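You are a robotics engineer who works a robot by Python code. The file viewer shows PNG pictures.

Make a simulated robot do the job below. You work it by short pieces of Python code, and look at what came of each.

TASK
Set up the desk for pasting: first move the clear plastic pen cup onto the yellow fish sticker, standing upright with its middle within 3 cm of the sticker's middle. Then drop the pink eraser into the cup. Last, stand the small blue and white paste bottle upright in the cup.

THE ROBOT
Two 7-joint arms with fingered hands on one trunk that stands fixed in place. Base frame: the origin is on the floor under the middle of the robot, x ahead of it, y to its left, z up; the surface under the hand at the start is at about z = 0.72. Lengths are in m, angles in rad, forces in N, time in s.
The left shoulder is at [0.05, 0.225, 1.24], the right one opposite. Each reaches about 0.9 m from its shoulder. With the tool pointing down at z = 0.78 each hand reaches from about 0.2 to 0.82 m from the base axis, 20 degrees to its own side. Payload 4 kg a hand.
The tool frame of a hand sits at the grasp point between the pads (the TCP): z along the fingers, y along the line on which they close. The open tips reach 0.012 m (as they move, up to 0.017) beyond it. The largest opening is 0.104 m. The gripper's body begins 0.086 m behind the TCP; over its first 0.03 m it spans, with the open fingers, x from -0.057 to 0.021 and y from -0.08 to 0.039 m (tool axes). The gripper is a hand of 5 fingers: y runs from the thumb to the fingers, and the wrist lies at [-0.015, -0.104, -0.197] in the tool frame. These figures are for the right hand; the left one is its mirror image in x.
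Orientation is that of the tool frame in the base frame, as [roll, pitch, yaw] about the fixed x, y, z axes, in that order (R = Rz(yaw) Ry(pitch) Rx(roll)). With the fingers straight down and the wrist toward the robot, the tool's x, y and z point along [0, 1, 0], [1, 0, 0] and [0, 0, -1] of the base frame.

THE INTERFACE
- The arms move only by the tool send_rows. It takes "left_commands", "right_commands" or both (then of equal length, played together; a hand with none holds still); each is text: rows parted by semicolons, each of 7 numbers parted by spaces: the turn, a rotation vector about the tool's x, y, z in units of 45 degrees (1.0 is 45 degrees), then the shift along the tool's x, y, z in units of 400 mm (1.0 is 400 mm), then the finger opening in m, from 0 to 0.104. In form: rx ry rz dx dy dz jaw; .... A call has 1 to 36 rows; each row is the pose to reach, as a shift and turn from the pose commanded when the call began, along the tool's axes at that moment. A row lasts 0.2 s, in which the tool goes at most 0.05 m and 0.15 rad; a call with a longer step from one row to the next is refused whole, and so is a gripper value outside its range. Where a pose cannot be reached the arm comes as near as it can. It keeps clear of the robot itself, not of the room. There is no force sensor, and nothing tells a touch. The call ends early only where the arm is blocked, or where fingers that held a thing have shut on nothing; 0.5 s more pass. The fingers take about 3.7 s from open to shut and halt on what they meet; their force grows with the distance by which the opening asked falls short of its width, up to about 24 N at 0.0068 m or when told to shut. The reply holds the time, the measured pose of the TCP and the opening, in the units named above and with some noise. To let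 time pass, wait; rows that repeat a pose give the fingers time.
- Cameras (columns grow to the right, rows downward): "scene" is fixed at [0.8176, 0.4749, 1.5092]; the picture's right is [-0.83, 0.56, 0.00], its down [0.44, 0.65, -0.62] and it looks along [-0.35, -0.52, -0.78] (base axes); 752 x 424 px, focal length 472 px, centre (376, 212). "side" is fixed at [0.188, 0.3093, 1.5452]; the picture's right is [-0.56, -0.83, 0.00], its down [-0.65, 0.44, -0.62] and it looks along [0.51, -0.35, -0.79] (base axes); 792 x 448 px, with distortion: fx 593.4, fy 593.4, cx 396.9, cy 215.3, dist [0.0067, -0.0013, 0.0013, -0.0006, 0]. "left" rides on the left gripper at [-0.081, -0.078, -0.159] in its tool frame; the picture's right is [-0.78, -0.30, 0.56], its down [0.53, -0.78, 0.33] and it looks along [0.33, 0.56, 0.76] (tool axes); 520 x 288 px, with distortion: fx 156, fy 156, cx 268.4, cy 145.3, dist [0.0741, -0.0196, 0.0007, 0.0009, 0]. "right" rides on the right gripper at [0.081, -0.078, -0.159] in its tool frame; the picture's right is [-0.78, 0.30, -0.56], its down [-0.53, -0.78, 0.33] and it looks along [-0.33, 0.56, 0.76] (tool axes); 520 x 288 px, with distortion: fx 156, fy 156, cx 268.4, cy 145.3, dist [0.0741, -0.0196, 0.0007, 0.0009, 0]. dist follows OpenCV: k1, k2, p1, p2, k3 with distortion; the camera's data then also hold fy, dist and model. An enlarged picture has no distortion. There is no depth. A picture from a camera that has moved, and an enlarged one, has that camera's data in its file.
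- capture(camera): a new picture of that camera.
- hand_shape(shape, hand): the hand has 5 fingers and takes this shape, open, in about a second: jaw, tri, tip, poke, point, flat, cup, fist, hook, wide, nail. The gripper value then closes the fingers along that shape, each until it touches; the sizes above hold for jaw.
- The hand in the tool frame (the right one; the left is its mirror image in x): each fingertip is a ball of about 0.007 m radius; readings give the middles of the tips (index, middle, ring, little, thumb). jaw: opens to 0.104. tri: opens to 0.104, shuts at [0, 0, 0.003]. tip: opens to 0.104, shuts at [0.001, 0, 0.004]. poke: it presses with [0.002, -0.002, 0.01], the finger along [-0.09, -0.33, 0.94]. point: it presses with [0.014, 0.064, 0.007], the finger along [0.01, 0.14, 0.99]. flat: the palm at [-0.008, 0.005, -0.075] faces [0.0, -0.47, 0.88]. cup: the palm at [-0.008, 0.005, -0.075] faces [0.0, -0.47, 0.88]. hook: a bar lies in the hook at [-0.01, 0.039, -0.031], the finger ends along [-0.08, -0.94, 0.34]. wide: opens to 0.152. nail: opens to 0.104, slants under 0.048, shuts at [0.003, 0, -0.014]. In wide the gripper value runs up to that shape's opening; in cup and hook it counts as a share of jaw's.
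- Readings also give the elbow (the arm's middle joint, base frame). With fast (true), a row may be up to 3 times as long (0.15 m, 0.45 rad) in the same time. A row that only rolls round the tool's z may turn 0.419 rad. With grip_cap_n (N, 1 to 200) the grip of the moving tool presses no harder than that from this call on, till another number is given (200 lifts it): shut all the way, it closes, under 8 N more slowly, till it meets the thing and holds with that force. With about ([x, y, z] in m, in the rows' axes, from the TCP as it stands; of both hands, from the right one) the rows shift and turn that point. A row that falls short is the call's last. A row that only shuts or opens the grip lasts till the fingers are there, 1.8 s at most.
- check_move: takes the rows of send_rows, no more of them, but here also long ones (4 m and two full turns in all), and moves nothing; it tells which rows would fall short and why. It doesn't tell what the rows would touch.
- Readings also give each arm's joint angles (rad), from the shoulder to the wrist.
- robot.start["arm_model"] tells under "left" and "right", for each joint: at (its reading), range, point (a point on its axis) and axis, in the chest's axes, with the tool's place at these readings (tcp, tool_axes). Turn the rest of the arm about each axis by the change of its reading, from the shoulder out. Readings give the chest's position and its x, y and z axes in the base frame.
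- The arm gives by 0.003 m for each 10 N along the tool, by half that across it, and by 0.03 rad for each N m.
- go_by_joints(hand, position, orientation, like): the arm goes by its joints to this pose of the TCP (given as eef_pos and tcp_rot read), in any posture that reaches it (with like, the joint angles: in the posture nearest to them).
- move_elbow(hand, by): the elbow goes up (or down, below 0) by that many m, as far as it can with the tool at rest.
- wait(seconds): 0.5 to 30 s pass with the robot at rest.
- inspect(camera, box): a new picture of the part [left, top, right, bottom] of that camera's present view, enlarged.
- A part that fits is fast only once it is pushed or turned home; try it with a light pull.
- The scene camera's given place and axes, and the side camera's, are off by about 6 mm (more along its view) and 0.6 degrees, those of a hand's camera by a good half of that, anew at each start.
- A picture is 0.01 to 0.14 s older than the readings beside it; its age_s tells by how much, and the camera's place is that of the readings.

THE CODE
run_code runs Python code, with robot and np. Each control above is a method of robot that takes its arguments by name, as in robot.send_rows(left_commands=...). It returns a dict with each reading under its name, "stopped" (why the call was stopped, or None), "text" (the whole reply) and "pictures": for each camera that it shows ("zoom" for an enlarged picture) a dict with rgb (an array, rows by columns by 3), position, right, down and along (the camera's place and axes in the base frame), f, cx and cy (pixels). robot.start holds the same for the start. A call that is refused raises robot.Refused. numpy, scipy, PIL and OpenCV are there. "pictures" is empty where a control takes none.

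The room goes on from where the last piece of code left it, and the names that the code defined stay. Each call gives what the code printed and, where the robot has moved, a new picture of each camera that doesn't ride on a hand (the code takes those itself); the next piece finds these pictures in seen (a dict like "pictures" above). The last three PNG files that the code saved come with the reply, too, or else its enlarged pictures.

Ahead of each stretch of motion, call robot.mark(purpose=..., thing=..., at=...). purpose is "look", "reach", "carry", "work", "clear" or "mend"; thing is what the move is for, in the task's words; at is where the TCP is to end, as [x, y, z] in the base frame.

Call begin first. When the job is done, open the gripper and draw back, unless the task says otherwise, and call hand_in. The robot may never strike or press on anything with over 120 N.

Request:
begin()

```text
The code runs in /workdir/runs/start0.
time_s: 0.0
left_eef_pos: [0.533, 0.3159, 1.0698]
left_tcp_rot: [3.141, 0.0, 1.762]
left_width: 0.1038
left_shape: jaw
left_fingertips: [[-0.0066, 0.0583, 0.0026], [0.011, 0.0598, 0.0031], [0.0275, 0.0602, 0.0003], [0.0429, 0.0568, -0.019], [-0.0003, -0.059, 0.0021]]
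left_joint angles: [0.922, 1.051, -0.684, 2.049, 0.885, -1.593, 0.901]
left_elbow: [0.2083, 0.5232, 1.1415]
right_eef_pos: [0.6152, -0.1763, 1.0893]
right_tcp_rot: [3.141, -0.001, 1.762]
right_width: 0.1035
right_shape: jaw
right_fingertips: [[0.0061, 0.0582, 0.0025], [-0.0105, 0.0587, 0.0043], [-0.0279, 0.0585, -0.0005], [-0.0433, 0.0574, -0.0185], [0.0004, -0.0589, 0.0022]]
right_joint angles: [1.059, 0.583, -0.691, 1.744, 0.803, -1.627, 0.529]
right_elbow: [0.3186, -0.4074, 1.106]
chest position: [-0.0005, 0.0005, 1.2413]
chest axes: [[1.0, 0.0, 0.0], [0.0, 1.0, 0.0], [0.0, 0.0, 1.0]]
at 0 s; pictures: scene, side
```

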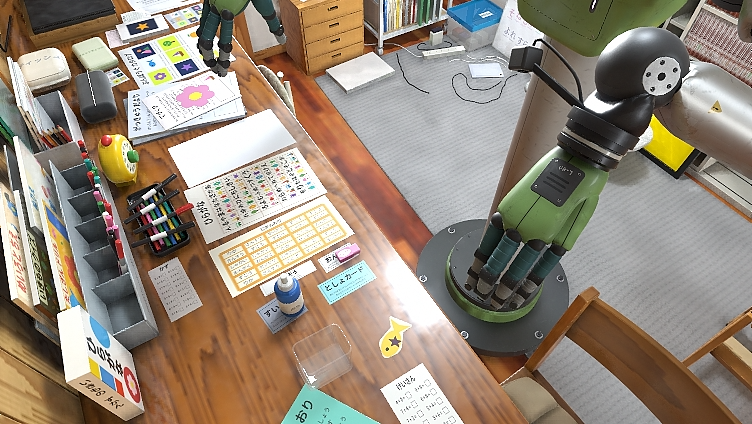

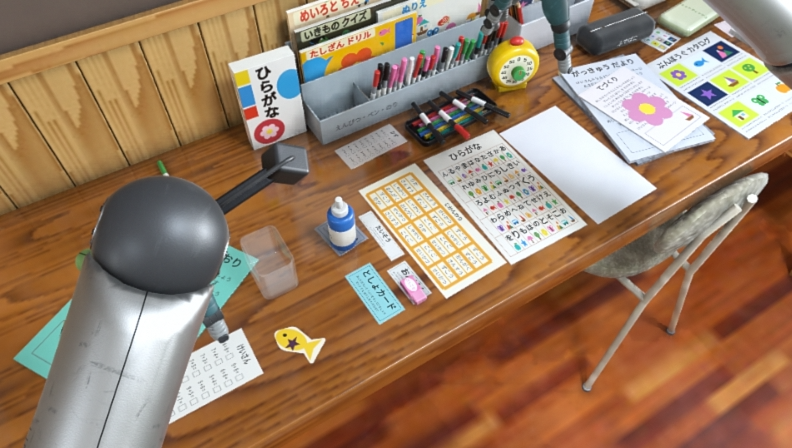

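```python
import numpy as np, cv2
from PIL import Image
print(robot.start.keys())
for k,v in robot.start['pictures'].items():
    print(k,{a:b for a,b in v.items() if a!='rgb'})
print(robot.start['arm_model'])
z1=robot.inspect(camera='scene',box=[240,220,440,410])
z2=robot.inspect(camera='side',box=[220,180,460,380])
for z in (z1,z2):
    print(z['text']); print({a:b for a,b in z['pictures']['zoom'].items() if a!='rgb'}, z['pictures']['zoom']['rgb'].shape)
```

```text
dict_keys(['stopped', 'text', 'time_s', 'left_eef_pos', 'left_tcp_rot', 'left_width', 'left_shape', 'left_fingertips', 'left_joint angles', 'left_elbow', 'right_eef_pos', 'right_tcp_rot', 'right_width', 'right_shape', 'right_fingertips', 'right_joint angles', 'right_elbow', 'chest position', 'chest axes', 'pictures', 'arm_model'])
scene {'position': array([0.8176, 0.4749, 1.5092]), 'right': array([-0.8269,  0.5623,  0.    ]), 'down': array([ 0.4393,  0.6461, -0.6241]), 'along': array([-0.3509, -0.5161, -0.7813]), 'f': 472.0, 'cx': 376.0, 'cy': 212.0, 'age_s': 0.079}
right {'position': array([ 0.5228, -0.1121,  1.2472]), 'right': array([ 0.4373, -0.7061,  0.5569]), 'down': array([-0.6606, -0.6724, -0.3339]), 'along': array([ 0.6103, -0.2219, -0.7605]), 'f': 156.0, 'cx': 268.4, 'cy': 145.3, 'fy': 156.0, 'dist': array([ 0.0741, -0.0196,  0.0007,  0.0009,  0.    ]), 'model': 'radial', 'age_s': 0.087}
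left {'position': array([0.472 , 0.2218, 1.2279]), 'right': array([-0.142 , -0.8173, -0.5583]), 'down': array([-0.8638,  0.3778, -0.3334]), 'along': array([ 0.4835,  0.4349, -0.7596]), 'f': 156.0, 'cx': 268.4, 'cy': 145.3, 'fy': 156.0, 'dist': array([ 0.0741, -0.0196,  0.0007,  0.0009,  0.    ]), 'model': 'radial', 'age_s': 0.07}
side {'position': array([0.188 , 0.3093, 1.5452]), 'right': array([-0.5635, -0.8261,  0.    ]), 'down': array([-0.649 ,  0.4427, -0.6188]), 'along': array([ 0.5112, -0.3487, -0.7856]), 'f': 593.4, 'cx': 396.9, 'cy': 215.3, 'fy': 593.4, 'dist': array([ 0.0067, -0.0013,  0.0013, -0.0006,  0.    ]), 'model': 'radial', 'age_s': 0.086}
{'left': {'at': [0.92136, 1.05034, -0.68434, 2.04884, 0.88401, -1.59366, 0.90094], 'range': [[-1.15192, 2.96706], [-0.40143, 2.56563], [-2.56563, 2.56563], [0.03491, 2.51327], [-2.86234, 2.86234], [-2.00713, 2.00713], [-3.00197, 3.00197]], 'point': [[0.05, 0.155, 0.0], [0.05, 0.225, 0.0], [0.0916, 0.3161, -0.0316], [0.2068, 0.5224, -0.0996], [0.2878, 0.4632, -0.0609], [0.4272, 0.311, 0.027], [0.4597, 0.3173, -0.0169]], 'axis': [[0.0, -1.0, 0.0], [0.6047, 0.0, 0.7964], [-0.3961, -0.8676, 0.3007], [0.153, -0.3853, -0.91], [-0.6216, 0.6783, -0.3918], [-0.4971, -0.7281, -0.472], [-0.5911, -0.1141, 0.7985]], 'slides': [False, False, False, False, False, False, False], 'tcp': [0.5327, 0.3161, -0.1702], 'tool_axes': [[-0.1894, 0.9819, 0.0001], [0.9819, 0.1894, 0.0003], [0.0002, 0.0002, -1.0]]}, 'right': {'at': [1.06029, 0.58346, -0.69185, 1.74428, 0.80268, -1.62647, 0.52953], 'range': [[-1.15192, 2.96706], [-0.40143, 2.56563], [-2.56563, 2.56563], [0.03491, 2.51327], [-2.86234, 2.86234], [-2.00713, 2.00713], [-3.00197, 3.00197]], 'point': [[0.05, -0.155, 0.0], [0.05, -0.225, 0.0], [0.1265, -0.2829, -0.0428], [0.3185, -0.4072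, -0.1327], [0.393, -0.3508, -0.0796], [0.5157, -0.2118, 0.0467], [0.5482, -0.2055, 0.0028]], 'axis': [[0.0, -1.0, 0.0], [-0.4887, 0.0, -0.8725], [0.7281, -0.551, -0.4078], [-0.0584, -0.6426, 0.764], [0.547, 0.6196, 0.563], [0.5601, -0.7707, 0.3039], [0.5908, 0.1144, -0.7987]], 'slides': [False, False, False, False, False, False, False], 'tcp': [0.6154, -0.1772, -0.1505], 'tool_axes': [[-0.19, 0.9818, 0.0001], [0.9818, 0.19, -0.0001], [-0.0001, 0.0, -1.0]]}}
2.23 times; it has an f, cx and cy of its own
{'position': array([0.8176, 0.4749, 1.5092]), 'right': array([-0.8269,  0.5623,  0.    ]), 'down': array([ 0.4393,  0.6461, -0.6241]), 'along': array([-0.3509, -0.5161, -0.7813]), 'f': 1053.2, 'cx': 456.3, 'cy': -17.9, 'age_s': 0.079} (424, 752, 3)
2.24 times; it has an f, cx and cy of its own
{'position': array([0.188 , 0.3093, 1.5452]), 'right': array([-0.5635, -0.8261,  0.    ]), 'down': array([-0.649 ,  0.4427, -0.6188]), 'along': array([ 0.5112, -0.3487, -0.7856]), 'f': 1327.8, 'cx': 523.1, 'cy': 79.0, 'age_s': 0.086} (447, 792, 3)
at 0 s; pictures: 002_zoom.png, 003_zoom.png
```

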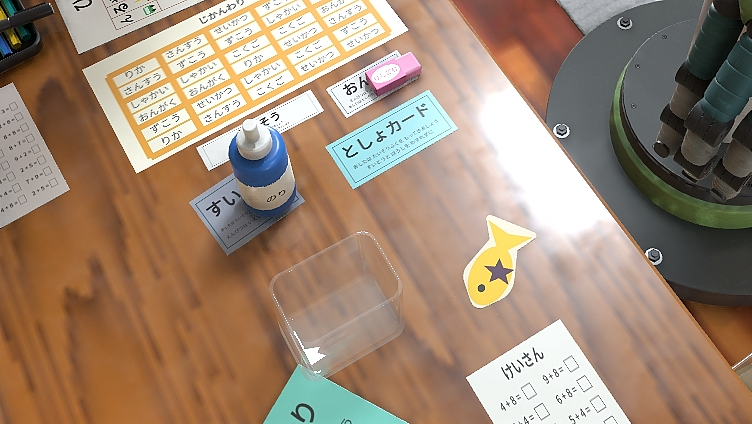

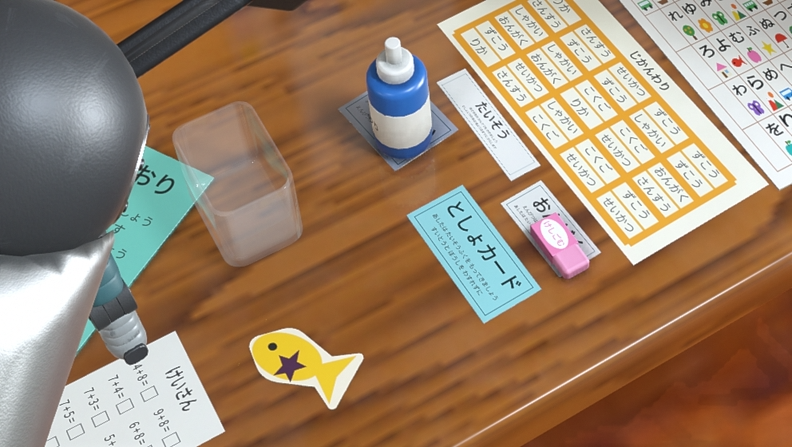

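```python
Z={}
def zoom(name,cam,cx,cy,w,h=None):
    p=robot.start['pictures'][cam]['rgb'].shape
    h=h or w*p[0]/p[1]
    r=robot.inspect(camera=cam,box=[int(cx-w/2),int(cy-h/2),int(cx+w/2),int(cy+h/2)])
    Z[name]=r['pictures']['zoom']
    Image.fromarray(Z[name]['rgb']).save(name+'.png')
    return Z[name]
zoom('cupA','scene',323,355,130)
zoom('cupB','side',270,262,150)
Image.fromarray(robot.start['pictures']['left']['rgb']).resize((1040,576)).save('l0.png')
```

```text
at 0 s; pictures: cupA.png, cupB.png, l0.png
```

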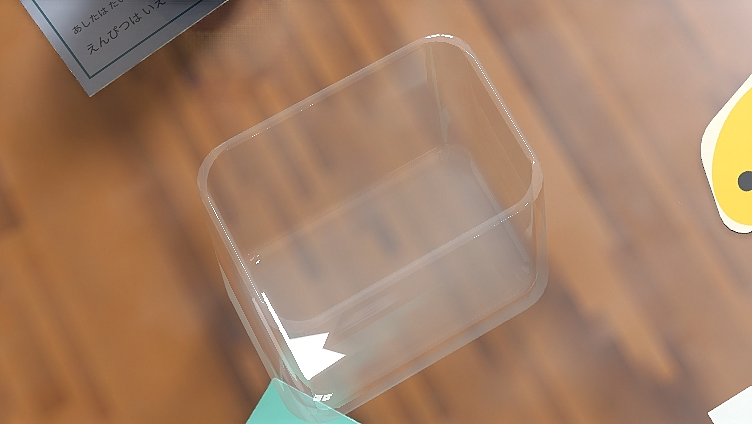

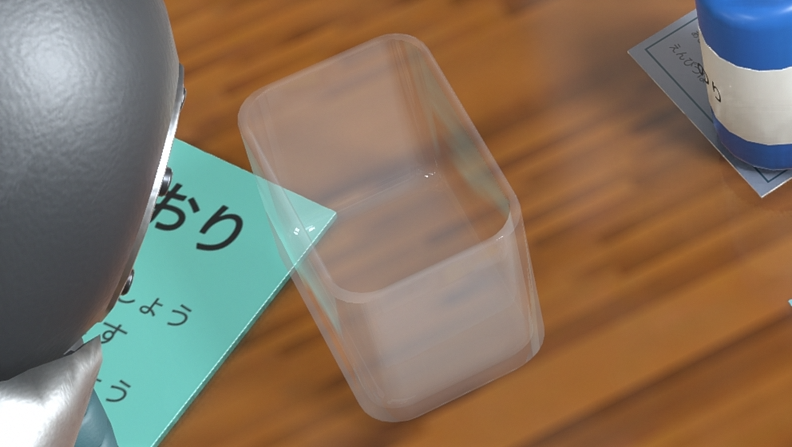

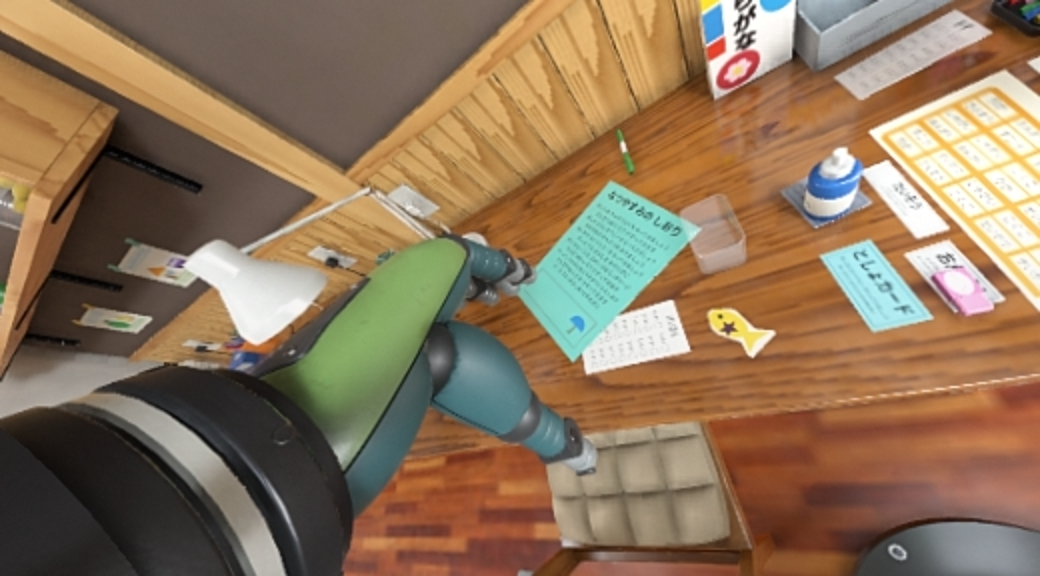

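```python
def ray(p,u,v):
    if 'dist' in p and p['dist'] is not None:
        K=np.array([[p['f'],0,p['cx']],[0,p.get('fy',p['f']),p['cy']],[0,0,1.]])
        x,y=cv2.undistortPointsIter(np.array([[[u,v]]],float),K,np.array(p['dist']),None,None,(3,100,1e-9))[0,0]
    else:
        x=(u-p['cx'])/p['f']; y=(v-p['cy'])/p['f']
    d=np.array(p['along'])+x*np.array(p['right'])+y*np.array(p['down'])
    return np.array(p['position']),d/np.linalg.norm(d)
def onz(p,u,v,z):
    o,d=ray(p,u,v); return o+d*(z-o[2])/d[2]
def proj(p,X):
    X=np.atleast_2d(X)-p['position']
    c=np.stack([X@p['right'],X@p['down'],X@p['along']],1)
    x=c[:,0]/c[:,2]; y=c[:,1]/c[:,2]
    if 'dist' in p and p['dist'] is not None:
        k1,k2,p1,p2,k3=p['dist']; r2=x*x+y*y; g=1+k1*r2+k2*r2*r2+k3*r2**3
        x,y=x*g+2*p1*x*y+p2*(r2+2*x*x), y*g+p1*(r2+2*y*y)+2*p2*x*y
    return np.stack([p['f']*x+p['cx'],p.get('fy',p['f'])*y+p['cy']],1)
def tri(*obs):
    A=np.zeros((3,3));b=np.zeros(3);rs=[]
    for p,u,v in obs:
        o,d=ray(p,u,v);M=np.eye(3)-np.outer(d,d);A+=M;b+=M@o;rs.append((o,M))
    X=np.linalg.solve(A,b)
    return X,[round(float(np.linalg.norm(M@(X-o))),4) for o,M in rs]
np.set_printoptions(precision=4,suppress=True,linewidth=150)
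A=z1['pictures']['zoom'];B=z2['pictures']['zoom'];L0=robot.start['pictures']['left']
feats={'eye':((481,288),(272,346),(712,313)),
'star':((499,271),(290,364),(728,327)),
'card1':((326,144),(463,184),(871,239)),
'card2':((429,90),(541,289),(932,318)),
'card3':((458,128),(484,323),(873,332)),
'card4':((353,189),(407,215),(820,254)),
'keisan1':((559,319),(225,431),(690,350)),
'keisan2':((466,378),(175,331),(674,300)),
'green':((299,364),(214,177),(702,229)),
'jikan1':((82,70),(437,25),(869,131)),
'jikan2':((408,30),(633,264),None),
}
for k,(a,b,c) in feats.items():
    print(k,tri((A,*a),(B,*b)), onz(A,*a,.72),onz(B,*b,.72), None if c is None else onz(L0,c[0]/2,c[1]/2,.72))
zoom('botA','scene',290,295,130)
zoom('botB','side',342,225,140)
zoom('erB','side',410,285,132)
```

```text
eye (array([0.6222, 0.2188, 0.7329]), [0.0019, 0.0019]) [0.6186 0.2164 0.72  ] [0.6298 0.2155 0.72  ] [0.6328 0.2276 0.72  ]
star (array([0.6031, 0.2154, 0.7338]), [0.0022, 0.0022]) [0.5989 0.213  0.72  ] [0.611  0.2117 0.72  ] [0.6071 0.2172 0.72  ]
card1 (array([0.6581, 0.0433, 0.735 ]), [0.0022, 0.0022]) [0.6547 0.0374 0.72  ] [0.668  0.0361 0.72  ] [0.6618 0.0416 0.72  ]
card2 (array([0.5562, 0.0449, 0.7316]), [0.0025, 0.0025]) [0.552  0.0412 0.72  ] [0.5625 0.0386 0.72  ] [0.5579 0.0454 0.72  ]
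card3 (array([0.5568, 0.0914, 0.7317]), [0.0019, 0.0019]) [0.5526 0.0877 0.72  ] [0.5629 0.0863 0.72  ] [0.5578 0.0922 0.72  ]
card4 (array([0.6602, 0.0902, 0.7318]), [0.0024, 0.0024]) [0.6574 0.087  0.72  ] [0.6682 0.0846 0.72  ] [0.6648 0.0887 0.72  ]
keisan1 (array([0.5869, 0.2714, 0.7306]), [0.0015, 0.0015]) [0.5835 0.2701 0.72  ] [0.5926 0.2694 0.72  ] [0.5903 0.2739 0.72  ]
keisan2 (array([0.67  , 0.2678, 0.7316]), [0.0019, 0.0019]) [0.6674 0.2667 0.72  ] [0.6776 0.2653 0.72  ] [0.671  0.2679 0.72  ]
green (array([0.7659, 0.1913, 0.7354]), [0.0026, 0.0026]) [0.7643 0.1884 0.72  ] [0.7781 0.1865 0.72  ] [0.7698 0.19   0.72  ]
jikan1 (array([ 0.7856, -0.0394,  0.7983]), [0.0423, 0.0423]) [ 0.7983 -0.152   0.72  ] [ 0.811  -0.0305  0.72  ] [ 0.8045 -0.0262  0.72  ]
jikan2 (array([ 0.5363, -0.0201,  0.7313]), [0.0023, 0.0023]) [ 0.532  -0.0246  0.72  ] [ 0.5421 -0.0271  0.72  ] None
at 0 s; pictures: botA.png, botB.png, erB.png
```

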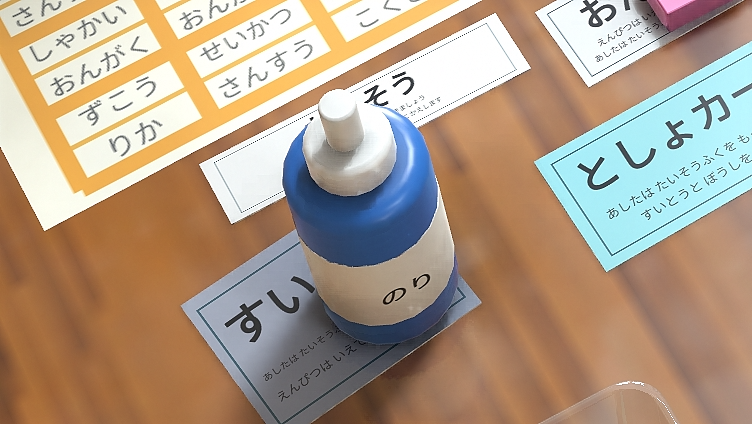

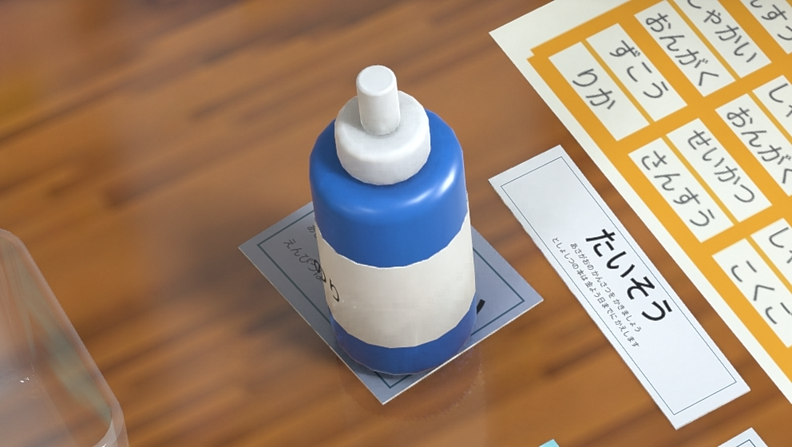

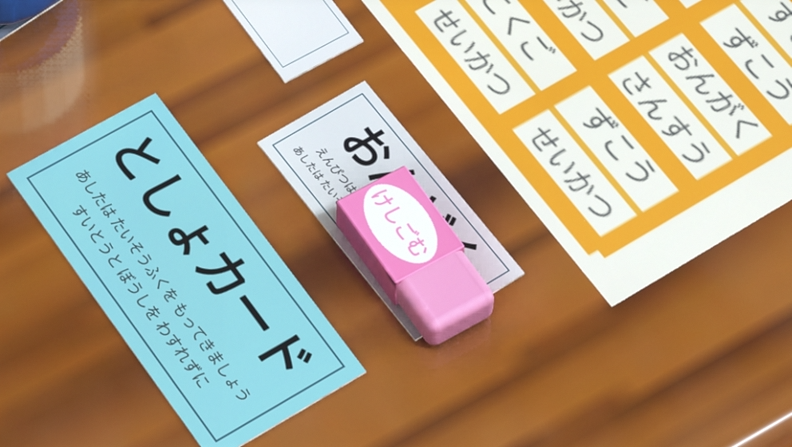

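```python
zoom('L1','left',410,135,210)
r=robot.capture(camera='right'); R0=r['pictures']['right']
Image.fromarray(R0['rgb']).resize((1040,576)).save('r0.png')
zoom('erA','scene',345,258,126)
print({a:b for a,b in Z['L1'].items() if a!='rgb'},Z['L1']['rgb'].shape)
```

```text
{'position': array([0.472 , 0.2218, 1.2279]), 'right': array([-0.142 , -0.8173, -0.5583]), 'down': array([-0.8638,  0.3778, -0.3334]), 'along': array([ 0.4835,  0.4349, -0.7596]), 'f': 390.7, 'cx': -73.8, 'cy': 170.7, 'age_s': 0.07} (289, 520, 3)
at 0 s; pictures: L1.png, r0.png, erA.png
```

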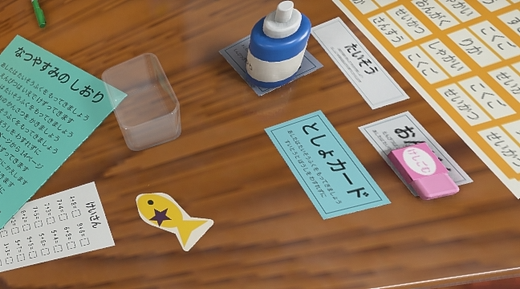

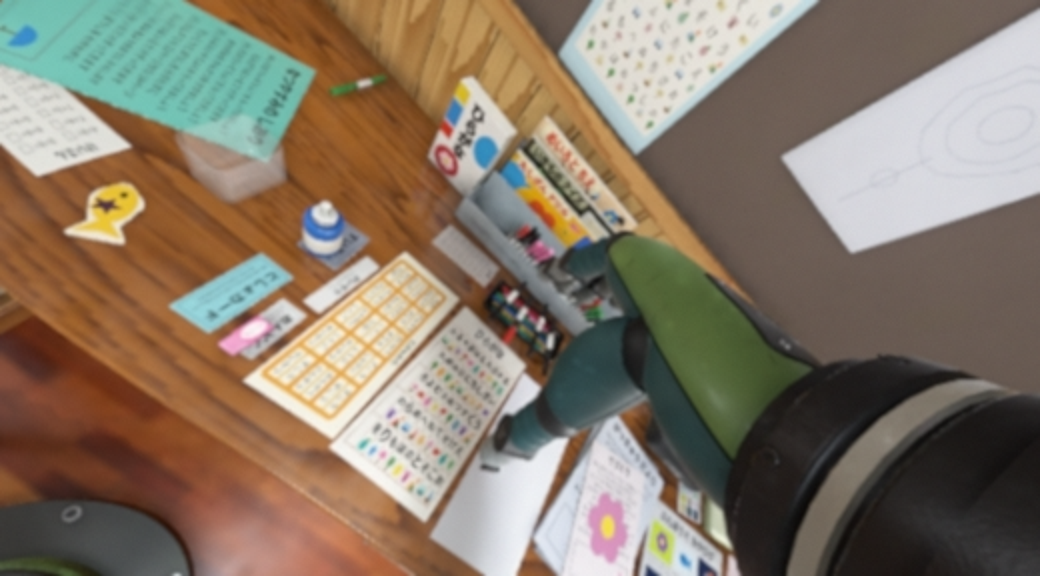

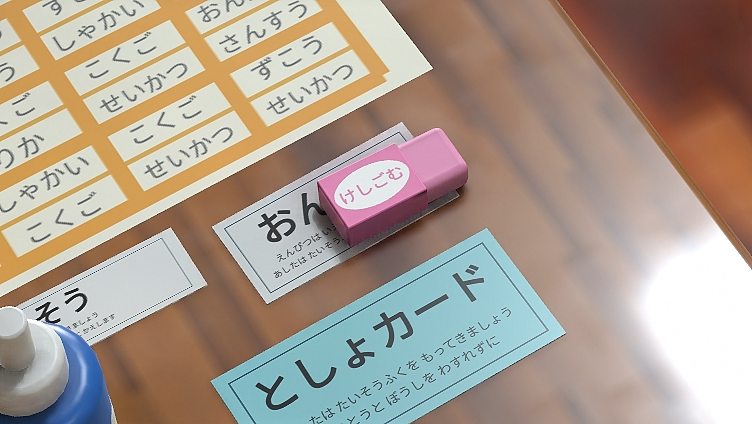

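```python
from scipy.spatial.transform import Rotation as Rot
from scipy.optimize import least_squares
X0,X1,Y0,Y1,RES=0.45,0.95,-0.45,0.50,0.0005
gx=np.arange(X1,X0,-RES); gy=np.arange(Y1,Y0,-RES)
GX,GY=np.meshgrid(gx,gy,indexing='ij')
def ortho(p,z=0.725):
    P=np.stack([GX.ravel(),GY.ravel(),np.full(GX.size,z)],1)
    uv=proj(p,P).reshape(GX.shape+(2,)).astype(np.float32)-0.5
    dd=(P-p['position']); fr=((dd@p['along'])/np.linalg.norm(dd,axis=1)).reshape(GX.shape)>0.45
    im=cv2.remap(p['rgb'],uv[...,0],uv[...,1],cv2.INTER_CUBIC)
    h,w=p['rgb'].shape[:2]
    m=(uv[...,0]>1)&(uv[...,0]<w-2)&(uv[...,1]>1)&(uv[...,1]<h-2)&fr
    im[~m]=0
    return im,m
def mosaic(cam,boxes,z=0.725):
    base=robot.capture(camera=cam)['pictures'][cam]
    im,m=ortho(base,z); ps=[base]
    for b in boxes:
        p=robot.inspect(camera=cam,box=b)['pictures']['zoom']; ps.append(p)
        i2,m2=ortho(p,z); im[m2]=i2[m2]; m|=m2
    return im,m,ps
M={}
M['scene']=mosaic('scene',[[100,20,350,160],[140,130,390,270],[200,230,450,370],[240,284,490,424]])
M['side']=mosaic('side',[[490,50,790,220],[340,120,620,280],[250,190,520,340],[100,270,380,430]])
M['left']=mosaic('left',[[250,80,430,190],[360,30,520,120],[360,100,520,190]])
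M['right']=mosaic('right',[[0,0,180,100],[20,80,200,180],[110,120,290,220],[160,180,340,280]])
ims=[cv2.resize(M[k][0],None,fx=.4,fy=.4,interpolation=cv2.INTER_AREA) for k in M]
Image.fromarray(np.vstack([np.hstack(ims[:2]),np.hstack(ims[2:])])).save('o.png')
```

```text
at 0 s; pictures: o.png
```

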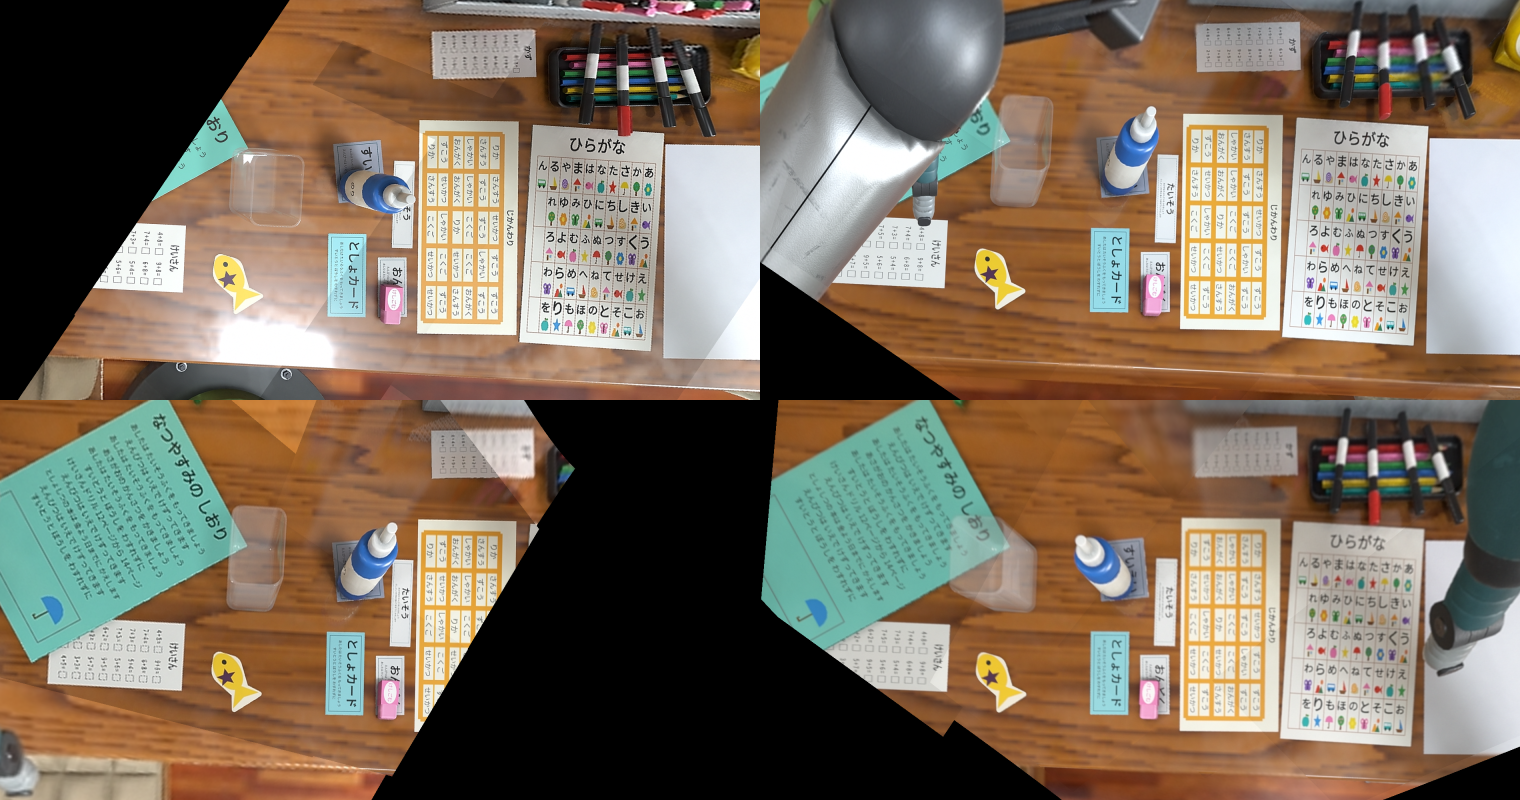

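```python
def g(im): return cv2.GaussianBlur(cv2.cvtColor(im,cv2.COLOR_RGB2GRAY).astype(np.float32),(0,0),2)
def gb(im): return cv2.GaussianBlur(im.astype(np.float32),(0,0),2)
# seed points in the 0.4-scaled 'side' ortho
seeds=[(228,262),(250,295),(185,222),(182,285),(335,235),(365,235),(335,308),(365,308),(405,235),(405,165),(430,122),(515,122),(430,322),(512,322),(470,200),(470,260),(545,125),(660,135),(530,330),(648,338),(600,230),(600,140),(445,30),(445,66),(535,30),(535,66),(135,270),(672,145),(670,348),(225,125),(385,256)]
obs=[]
G={k:gb(M[k][0]) for k in M}
for i,(u,v) in enumerate(seeds):
    c,r=int(u/.4),int(v/.4); h=32;s=26
    T=G['side'][r-h:r+h+1,c-h:c+h+1]
    o={'side':(gx[r],gy[c])}
    for k in ('scene','left','right'):
        if r-h-s<0 or not M[k][1][r-h-10:r+h+11,c-h-10:c+h+11].all(): continue
        S=G[k][r-h-s:r+h+s+1,c-h-s:c+h+s+1]
        m=cv2.matchTemplate(S,T,cv2.TM_CCOEFF_NORMED); a,b=np.unravel_index(m.argmax(),m.shape)
        if m.max()>0.85 and 0<a<2*s and 0<b<2*s:
            da=0.5*(m[a-1,b]-m[a+1,b])/(m[a-1,b]-2*m[a,b]+m[a+1,b]); db=0.5*(m[a,b-1]-m[a,b+1])/(m[a,b-1]-2*m[a,b]+m[a,b+1])
            o[k]=(gx[r]-RES*(a+da-s),gy[c]-RES*(b+db-s))
    if len(o)>1: obs.append(o)
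    print(i,{k:np.round((np.array(v)-o['side'])*1000,1).tolist() for k,v in o.items()})
cams={k:M[k][2][0] for k in M}
names=list(cams)
def corr(p,e):
    q=dict(p); Rm=np.stack([p['right'],p['down'],p['along']],1)
    q['position']=p['position']+Rm@e[:3]
    R2=Rm@Rot.from_rotvec(e[3:]).as_matrix()
    q['right'],q['down'],q['along']=R2.T
    return q
pix=[{k:proj(cams[k],[v[0],v[1],0.725])[0] for k,v in o.items()} for o in obs]
sig={'scene':np.array([.004,.004,.007,.006,.006,.006]),'side':np.array([.004,.004,.007,.006,.006,.006]),'left':np.array([.002,.002,.004,.004,.004,.004]),'right':np.array([.002,.002,.004,.004,.004,.004])}
def res(x):
    r=[];cc={}
    for i,k in enumerate(names):
        e=x[6*i:6*i+6]; cc[k]=corr(cams[k],e); r+=list(e/sig[k])
    z=x[24]
    for j,o in enumerate(pix):
        P=[x[25+2*j],x[26+2*j],z]
        for k,uv in o.items(): r+=list((proj(cc[k],P)[0]-uv)/0.25)
    return np.array(r)
x0=np.r_[np.zeros(24),0.725,np.array([o['side'] for o in obs]).ravel()]
s=least_squares(res,x0,loss='soft_l1',f_scale=2,x_scale=0.005)
print(s.x[:24].reshape(4,6),s.x[24],np.sqrt(np.linalg.inv(s.jac.T@s.jac)[24,24]),np.std(s.fun[24:]))
E={k:s.x[6*i:6*i+6] for i,k in enumerate(names)}; ZT=s.x[24]
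```

```text
0 {'side': [0.0, 0.0], 'scene': [-6.7, 2.4], 'left': [-3.9, 4.0], 'right': [-4.8, -1.5]}
1 {'side': [0.0, 0.0], 'left': [-3.6, 4.5], 'right': [-4.2, -1.2]}
2 {'side': [0.0, 0.0], 'scene': [-6.6, 2.3], 'left': [-3.9, 3.2], 'right': [-5.3, -2.9]}
3 {'side': [0.0, 0.0], 'scene': [-5.2, 2.4], 'left': [-3.1, 3.6], 'right': [-4.2, -3.1]}
4 {'side': [0.0, 0.0], 'scene': [-7.2, 3.4], 'left': [-4.8, 5.3], 'right': [-4.3, 0.3]}
5 {'side': [0.0, 0.0], 'scene': [-6.8, 3.8], 'left': [-4.8, 5.8], 'right': [-4.1, 0.3]}
6 {'side': [0.0, 0.0], 'scene': [-5.8, 2.7], 'left': [-3.5, 5.5], 'right': [-3.2, -0.2]}
7 {'side': [0.0, 0.0], 'scene': [-6.2, 3.7], 'left': [-3.8, 6.1], 'right': [-3.2, 0.1]}
8 {'side': [0.0, 0.0], 'scene': [-6.6, 4.0], 'left': [-4.9, 6.5], 'right': [-3.9, 1.1]}
9 {'side': [0.0, 0.0], 'left': [-6.7, 5.9], 'right': [-4.8, 1.6]}
10 {'side': [0.0, 0.0], 'scene': [-7.9, 4.7], 'left': [-7.0, 6.4], 'right': [-5.3, 1.7]}
11 {'side': [0.0, 0.0], 'scene': [-8.0, 5.3], 'left': [-7.5, 7.9], 'right': [-4.7, 3.0]}
12 {'side': [0.0, 0.0], 'scene': [-5.6, 3.7], 'right': [-2.4, 0.5]}
13 {'side': [0.0, 0.0], 'scene': [-5.8, 3.7], 'right': [-1.7, 2.0]}
14 {'side': [0.0, 0.0], 'scene': [-6.9, 4.6], 'right': [-3.8, 1.9]}
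15 {'side': [0.0, 0.0], 'scene': [-6.3, 4.3], 'right': [-3.1, 1.6]}
16 {'side': [0.0, 0.0], 'scene': [-9.2, 4.7], 'right': [-4.7, 3.8]}
17 {'side': [0.0, 0.0], 'scene': [-8.8, 5.3], 'right': [-3.6, 5.1]}
18 {'side': [0.0, 0.0], 'scene': [-6.6, 3.7], 'right': [-1.8, 2.2]}
19 {'side': [0.0, 0.0], 'scene': [-7.1, 3.6], 'right': [-1.4, 3.4]}
20 {'side': [0.0, 0.0], 'scene': [-7.8, 4.4], 'right': [-3.0, 3.9]}
21 {'side': [0.0, 0.0], 'scene': [-8.6, 5.0], 'right': [-4.3, 4.5]}
22 {'side': [0.0, 0.0], 'scene': [-9.6, 5.2], 'left': [-8.4, 5.9], 'right': [-7.2, 3.0]}
23 {'side': [0.0, 0.0], 'scene': [-8.9, 5.2], 'left': [-7.9, 6.3], 'right': [-6.7, 2.6]}
24 {'side': [0.0, 0.0], 'scene': [-9.1, 5.9], 'right': [-6.1, 3.9]}
25 {'side': [0.0, 0.0], 'scene': [-8.5, 5.8], 'left': [-9.7, 8.1], 'right': [-5.8, 3.5]}
26 {'side': [0.0, 0.0], 'scene': [-5.8, 1.6], 'left': [-3.2, 3.0], 'right': [-5.0, -3.6]}
27 {'side': [0.0, 0.0], 'scene': [-7.6, 5.1], 'right': [-3.0, 5.0]}
28 {'side': [0.0, 0.0], 'scene': [-6.0, 3.6], 'right': [-0.6, 3.1]}
29 {'side': [0.0, 0.0], 'left': [-5.6, 3.7]}
30 {'side': [0.0, 0.0], 'scene': [-6.9, 3.7], 'left': [-4.7, 6.2], 'right': [-3.7, 0.8]}
[[-0.002  -0.0029 -0.0032 -0.0075 -0.0012 -0.0002]
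 [-0.002   0.0036  0.002  -0.0025  0.0003 -0.0013]
 [ 0.     -0.0002 -0.0002 -0.0026  0.0004 -0.0044]
 [-0.0001  0.0002 -0.0002 -0.0001 -0.0007  0.0047]] 0.7201041905205479 0.004422549468669599 0.33417463339612147
at 0 s; pictures: none, as the robot has not moved
```

```python
cA=corr(Z['cupA'],E['scene']);cB=corr(Z['cupB'],E['side'])
def rrect(cx,cy,yaw,a,b,r,z,n=12):
    P=[]
    for (sx,sy,t0) in [(1,1,0),(-1,1,90),(-1,-1,180),(1,-1,270)]:
        for t in np.radians(np.linspace(t0,t0+90,n)):
            P.append([sx*(a/2-r)+r*np.cos(t),sy*(b/2-r)+r*np.sin(t)])
    P=np.array(P+[P[0]]); c,s_=np.cos(yaw),np.sin(yaw)
    return np.c_[cx+c*P[:,0]-s_*P[:,1],cy+s_*P[:,0]+c*P[:,1],np.full(len(P),z)]
def pdist(poly,pts):
    a=poly[:-1];d=poly[1:]-a;out=[]
    for p in pts:
        t=np.clip(((p-a)*d).sum(1)/np.maximum((d*d).sum(1),1e-12),0,1); q=a+t[:,None]*d; D=np.linalg.norm(q-p,axis=1); i=D.argmin()
        out.append(D[i]*np.sign(d[i,0]*(p-a[i])[1]-d[i,1]*(p-a[i])[0]))
    return np.array(out)
rimA=np.array([(197,182),(210,153),(260,122),(340,80),(420,39),(445,35),(470,48),(505,100),(540,160),(543,183),(525,208),(450,250),(380,288),(225,243)])
rimB=np.array([(238,117),(250,95),(320,61),(385,35),(405,34),(428,50),(470,120),(515,195),(522,215),(505,240),(440,270),(370,302),(345,301),(325,285),(280,205)])
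botA=np.array([(549,280),(535,305),(450,355),(370,400)])
botB=np.array([(544,335),(530,360),(470,390),(410,418),(385,421),(362,405)])
def rc(x):
    cx,cy,yaw,a,b,r,h,a2,b2=x
    T=rrect(cx,cy,yaw,a,b,r,ZT+h);Bo=rrect(cx,cy,yaw,a2,b2,r,ZT+0.0005)
    return np.r_[pdist(proj(cA,T),rimA),pdist(proj(cB,T),rimB),pdist(proj(cA,Bo),botA),pdist(proj(cB,Bo),botB)]
s=least_squares(rc,[.73,.18,0,.095,.065,.012,.07,.095,.065],x_scale=.01); cup=s.x; print(cup,np.round(s.fun,1))
def draw(p,polys,name=None,col=(255,0,0),sc=1):
    im=cv2.resize(p['rgb'],None,fx=sc,fy=sc,interpolation=cv2.INTER_CUBIC)
    for P in polys: cv2.polylines(im,[np.round((proj(p,P)*sc-.5)*16).astype(np.int32)],False,col,1,cv2.LINE_AA,4)
    if name: Image.fromarray(im).save(name)
    return im
def cuppolys(c): return [rrect(*c[:6],ZT+c[6]),rrect(*c[:3],c[7],c[8],c[5],ZT)]
i1=draw(cA,cuppolys(cup));i2=draw(cB,cuppolys(cup))
Image.fromarray(np.hstack([i1,i2[:424]])).save('fit.png')
bA=corr(Z['botA'],E['scene']);bB=corr(Z['botB'],E['side'])
print('bottle top',tri((bA,338,103),(bB,376,79)))
eA=corr(Z['erA'],E['scene']);eB=corr(Z['erB'],E['side'])
for a,b in [((317,180),(405,166)),((347,228),(336,202)),((396,144),(463,247)),((427,189),(395,285)),((351,247),(337,223))]:
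    print(tri((eA,*a),(eB,*b)))
for b in [(493,296),(430,331)]: print(onz(eB,*b,.733))
for a in [(440,127),(468,168)]: print(onz(eA,*a,.733))
Bc=corr(B,E['side']);Ac=corr(A,E['scene'])
fish=[(249,345),(255,336),(285,328),(300,331),(333,356),(363,353),(362,362),(335,408),(328,407),(315,387),(280,383),(262,376)]
F=np.array([onz(Bc,*f,ZT) for f in fish]); m=cv2.moments((F[:,:2]*1000).astype(np.float32)); print('fish',m['m10']/m['m00'],m['m01']/m['m00'],cv2.minAreaRect((F[:,:2]*1000).astype(np.float32)), (F[0]+F[1])/4+(F[6]+F[7])/4)
```

```text
[ 0.7268  0.1845 -0.0598  0.0844  0.0585  0.01    0.0751  0.0754  0.0582] [-1.7 -0.9  1.8  1.  -0.7 -4.3 -3.4  0.5  0.4 -0.6 -0.6 -1.  -2.4 -2.4  1.   1.7  3.1  0.9 -0.1  0.1  0.8  1.5  2.6  2.6  1.9  1.4 -1.  -0.2  1.9
  8.4  1.6 -0.8 -2.  -1.7 -2.5 -1.9 -2.9 -2.8  1.7]
bottle top (array([0.7218, 0.0566, 0.8355]), [0.0001, 0.0001])
(array([0.5979, 0.003 , 0.7323]), [0.0002, 0.0002])
(array([0.5994, 0.0244, 0.7318]), [0.0003, 0.0003])
(array([0.5687, 0.005 , 0.732 ]), [0.0001, 0.0001])
(array([0.5696, 0.0261, 0.7317]), [0.0002, 0.0002])
(array([0.5991, 0.0246, 0.7208]), [0.0002, 0.0002])
[0.5517 0.0075 0.733 ]
[0.5525 0.0271 0.733 ]
[0.5531 0.0082 0.733 ]
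[0.5543 0.0273 0.733 ]
fish 601.7098435319882 207.59357391087528 ((604.6773681640625, 207.830322265625), (75.72032165527344, 43.75531005859375), 30.852312088012695) [0.6036 0.2096 0.7201]
at 0 s; pictures: fit.png
```

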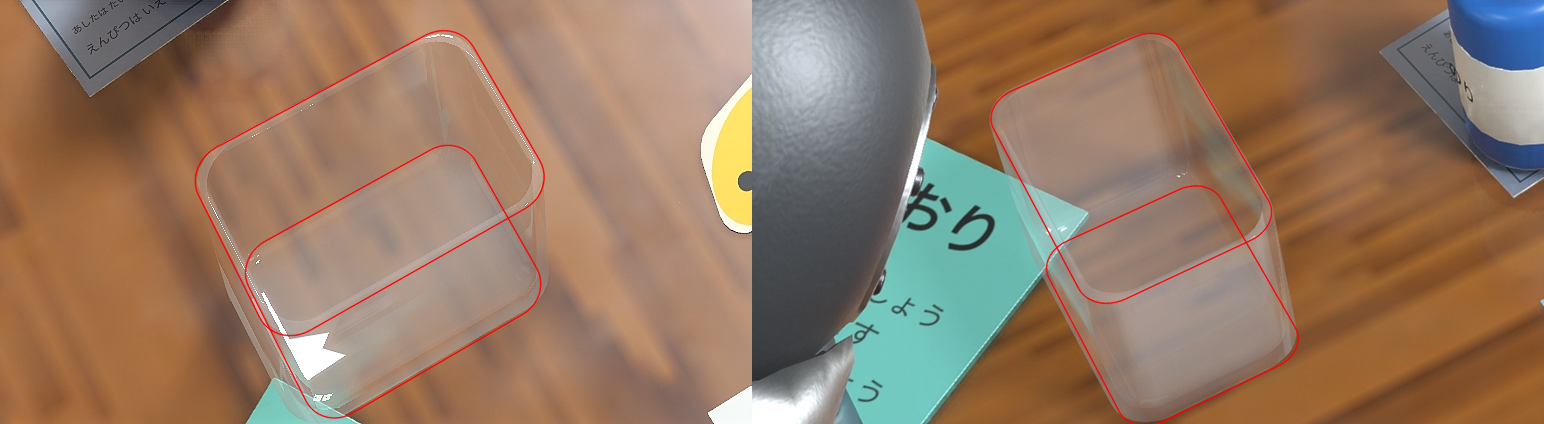

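```python
def enh(p,sc=2):
    im=p['rgb']; lab=cv2.cvtColor(im,cv2.COLOR_RGB2LAB)
    b=im[...,2].astype(np.float32); b=b-cv2.GaussianBlur(b,(0,0),12); b=np.clip(128+6*cv2.GaussianBlur(b,(0,0),.8),0,255).astype(np.uint8)
    q=dict(p); q['rgb']=np.dstack([b]*3); return q
Image.fromarray(cv2.resize(enh(cA)['rgb'][:,150:600],None,fx=2,fy=2,interpolation=cv2.INTER_CUBIC)).save('a.png')
Image.fromarray(cv2.resize(enh(cB)['rgb'][:,150:600],None,fx=2,fy=2,interpolation=cv2.INTER_CUBIC)).save('b.png')
def circ(x,y,z,r): t=np.linspace(0,2*np.pi,60); return np.c_[x+r*np.cos(t),y+r*np.sin(t),np.full(60,z)]
bx,by=.7218,.0566
prof=[(.002,.0215),(.014,.022),(.05,.022),(.074,.022),(.085,.013),(.096,.013),(.0975,.0055),(.1145,.0055)]
P=[circ(bx,by,ZT+h,r) for h,r in prof]
Image.fromarray(np.hstack([draw(bA,P,sc=2)[:848,450:1050],draw(bB,P,sc=2)[:848,500:1100]])).save('fit.png')
```

```text
at 0 s; pictures: a.png, b.png, fit.png
```

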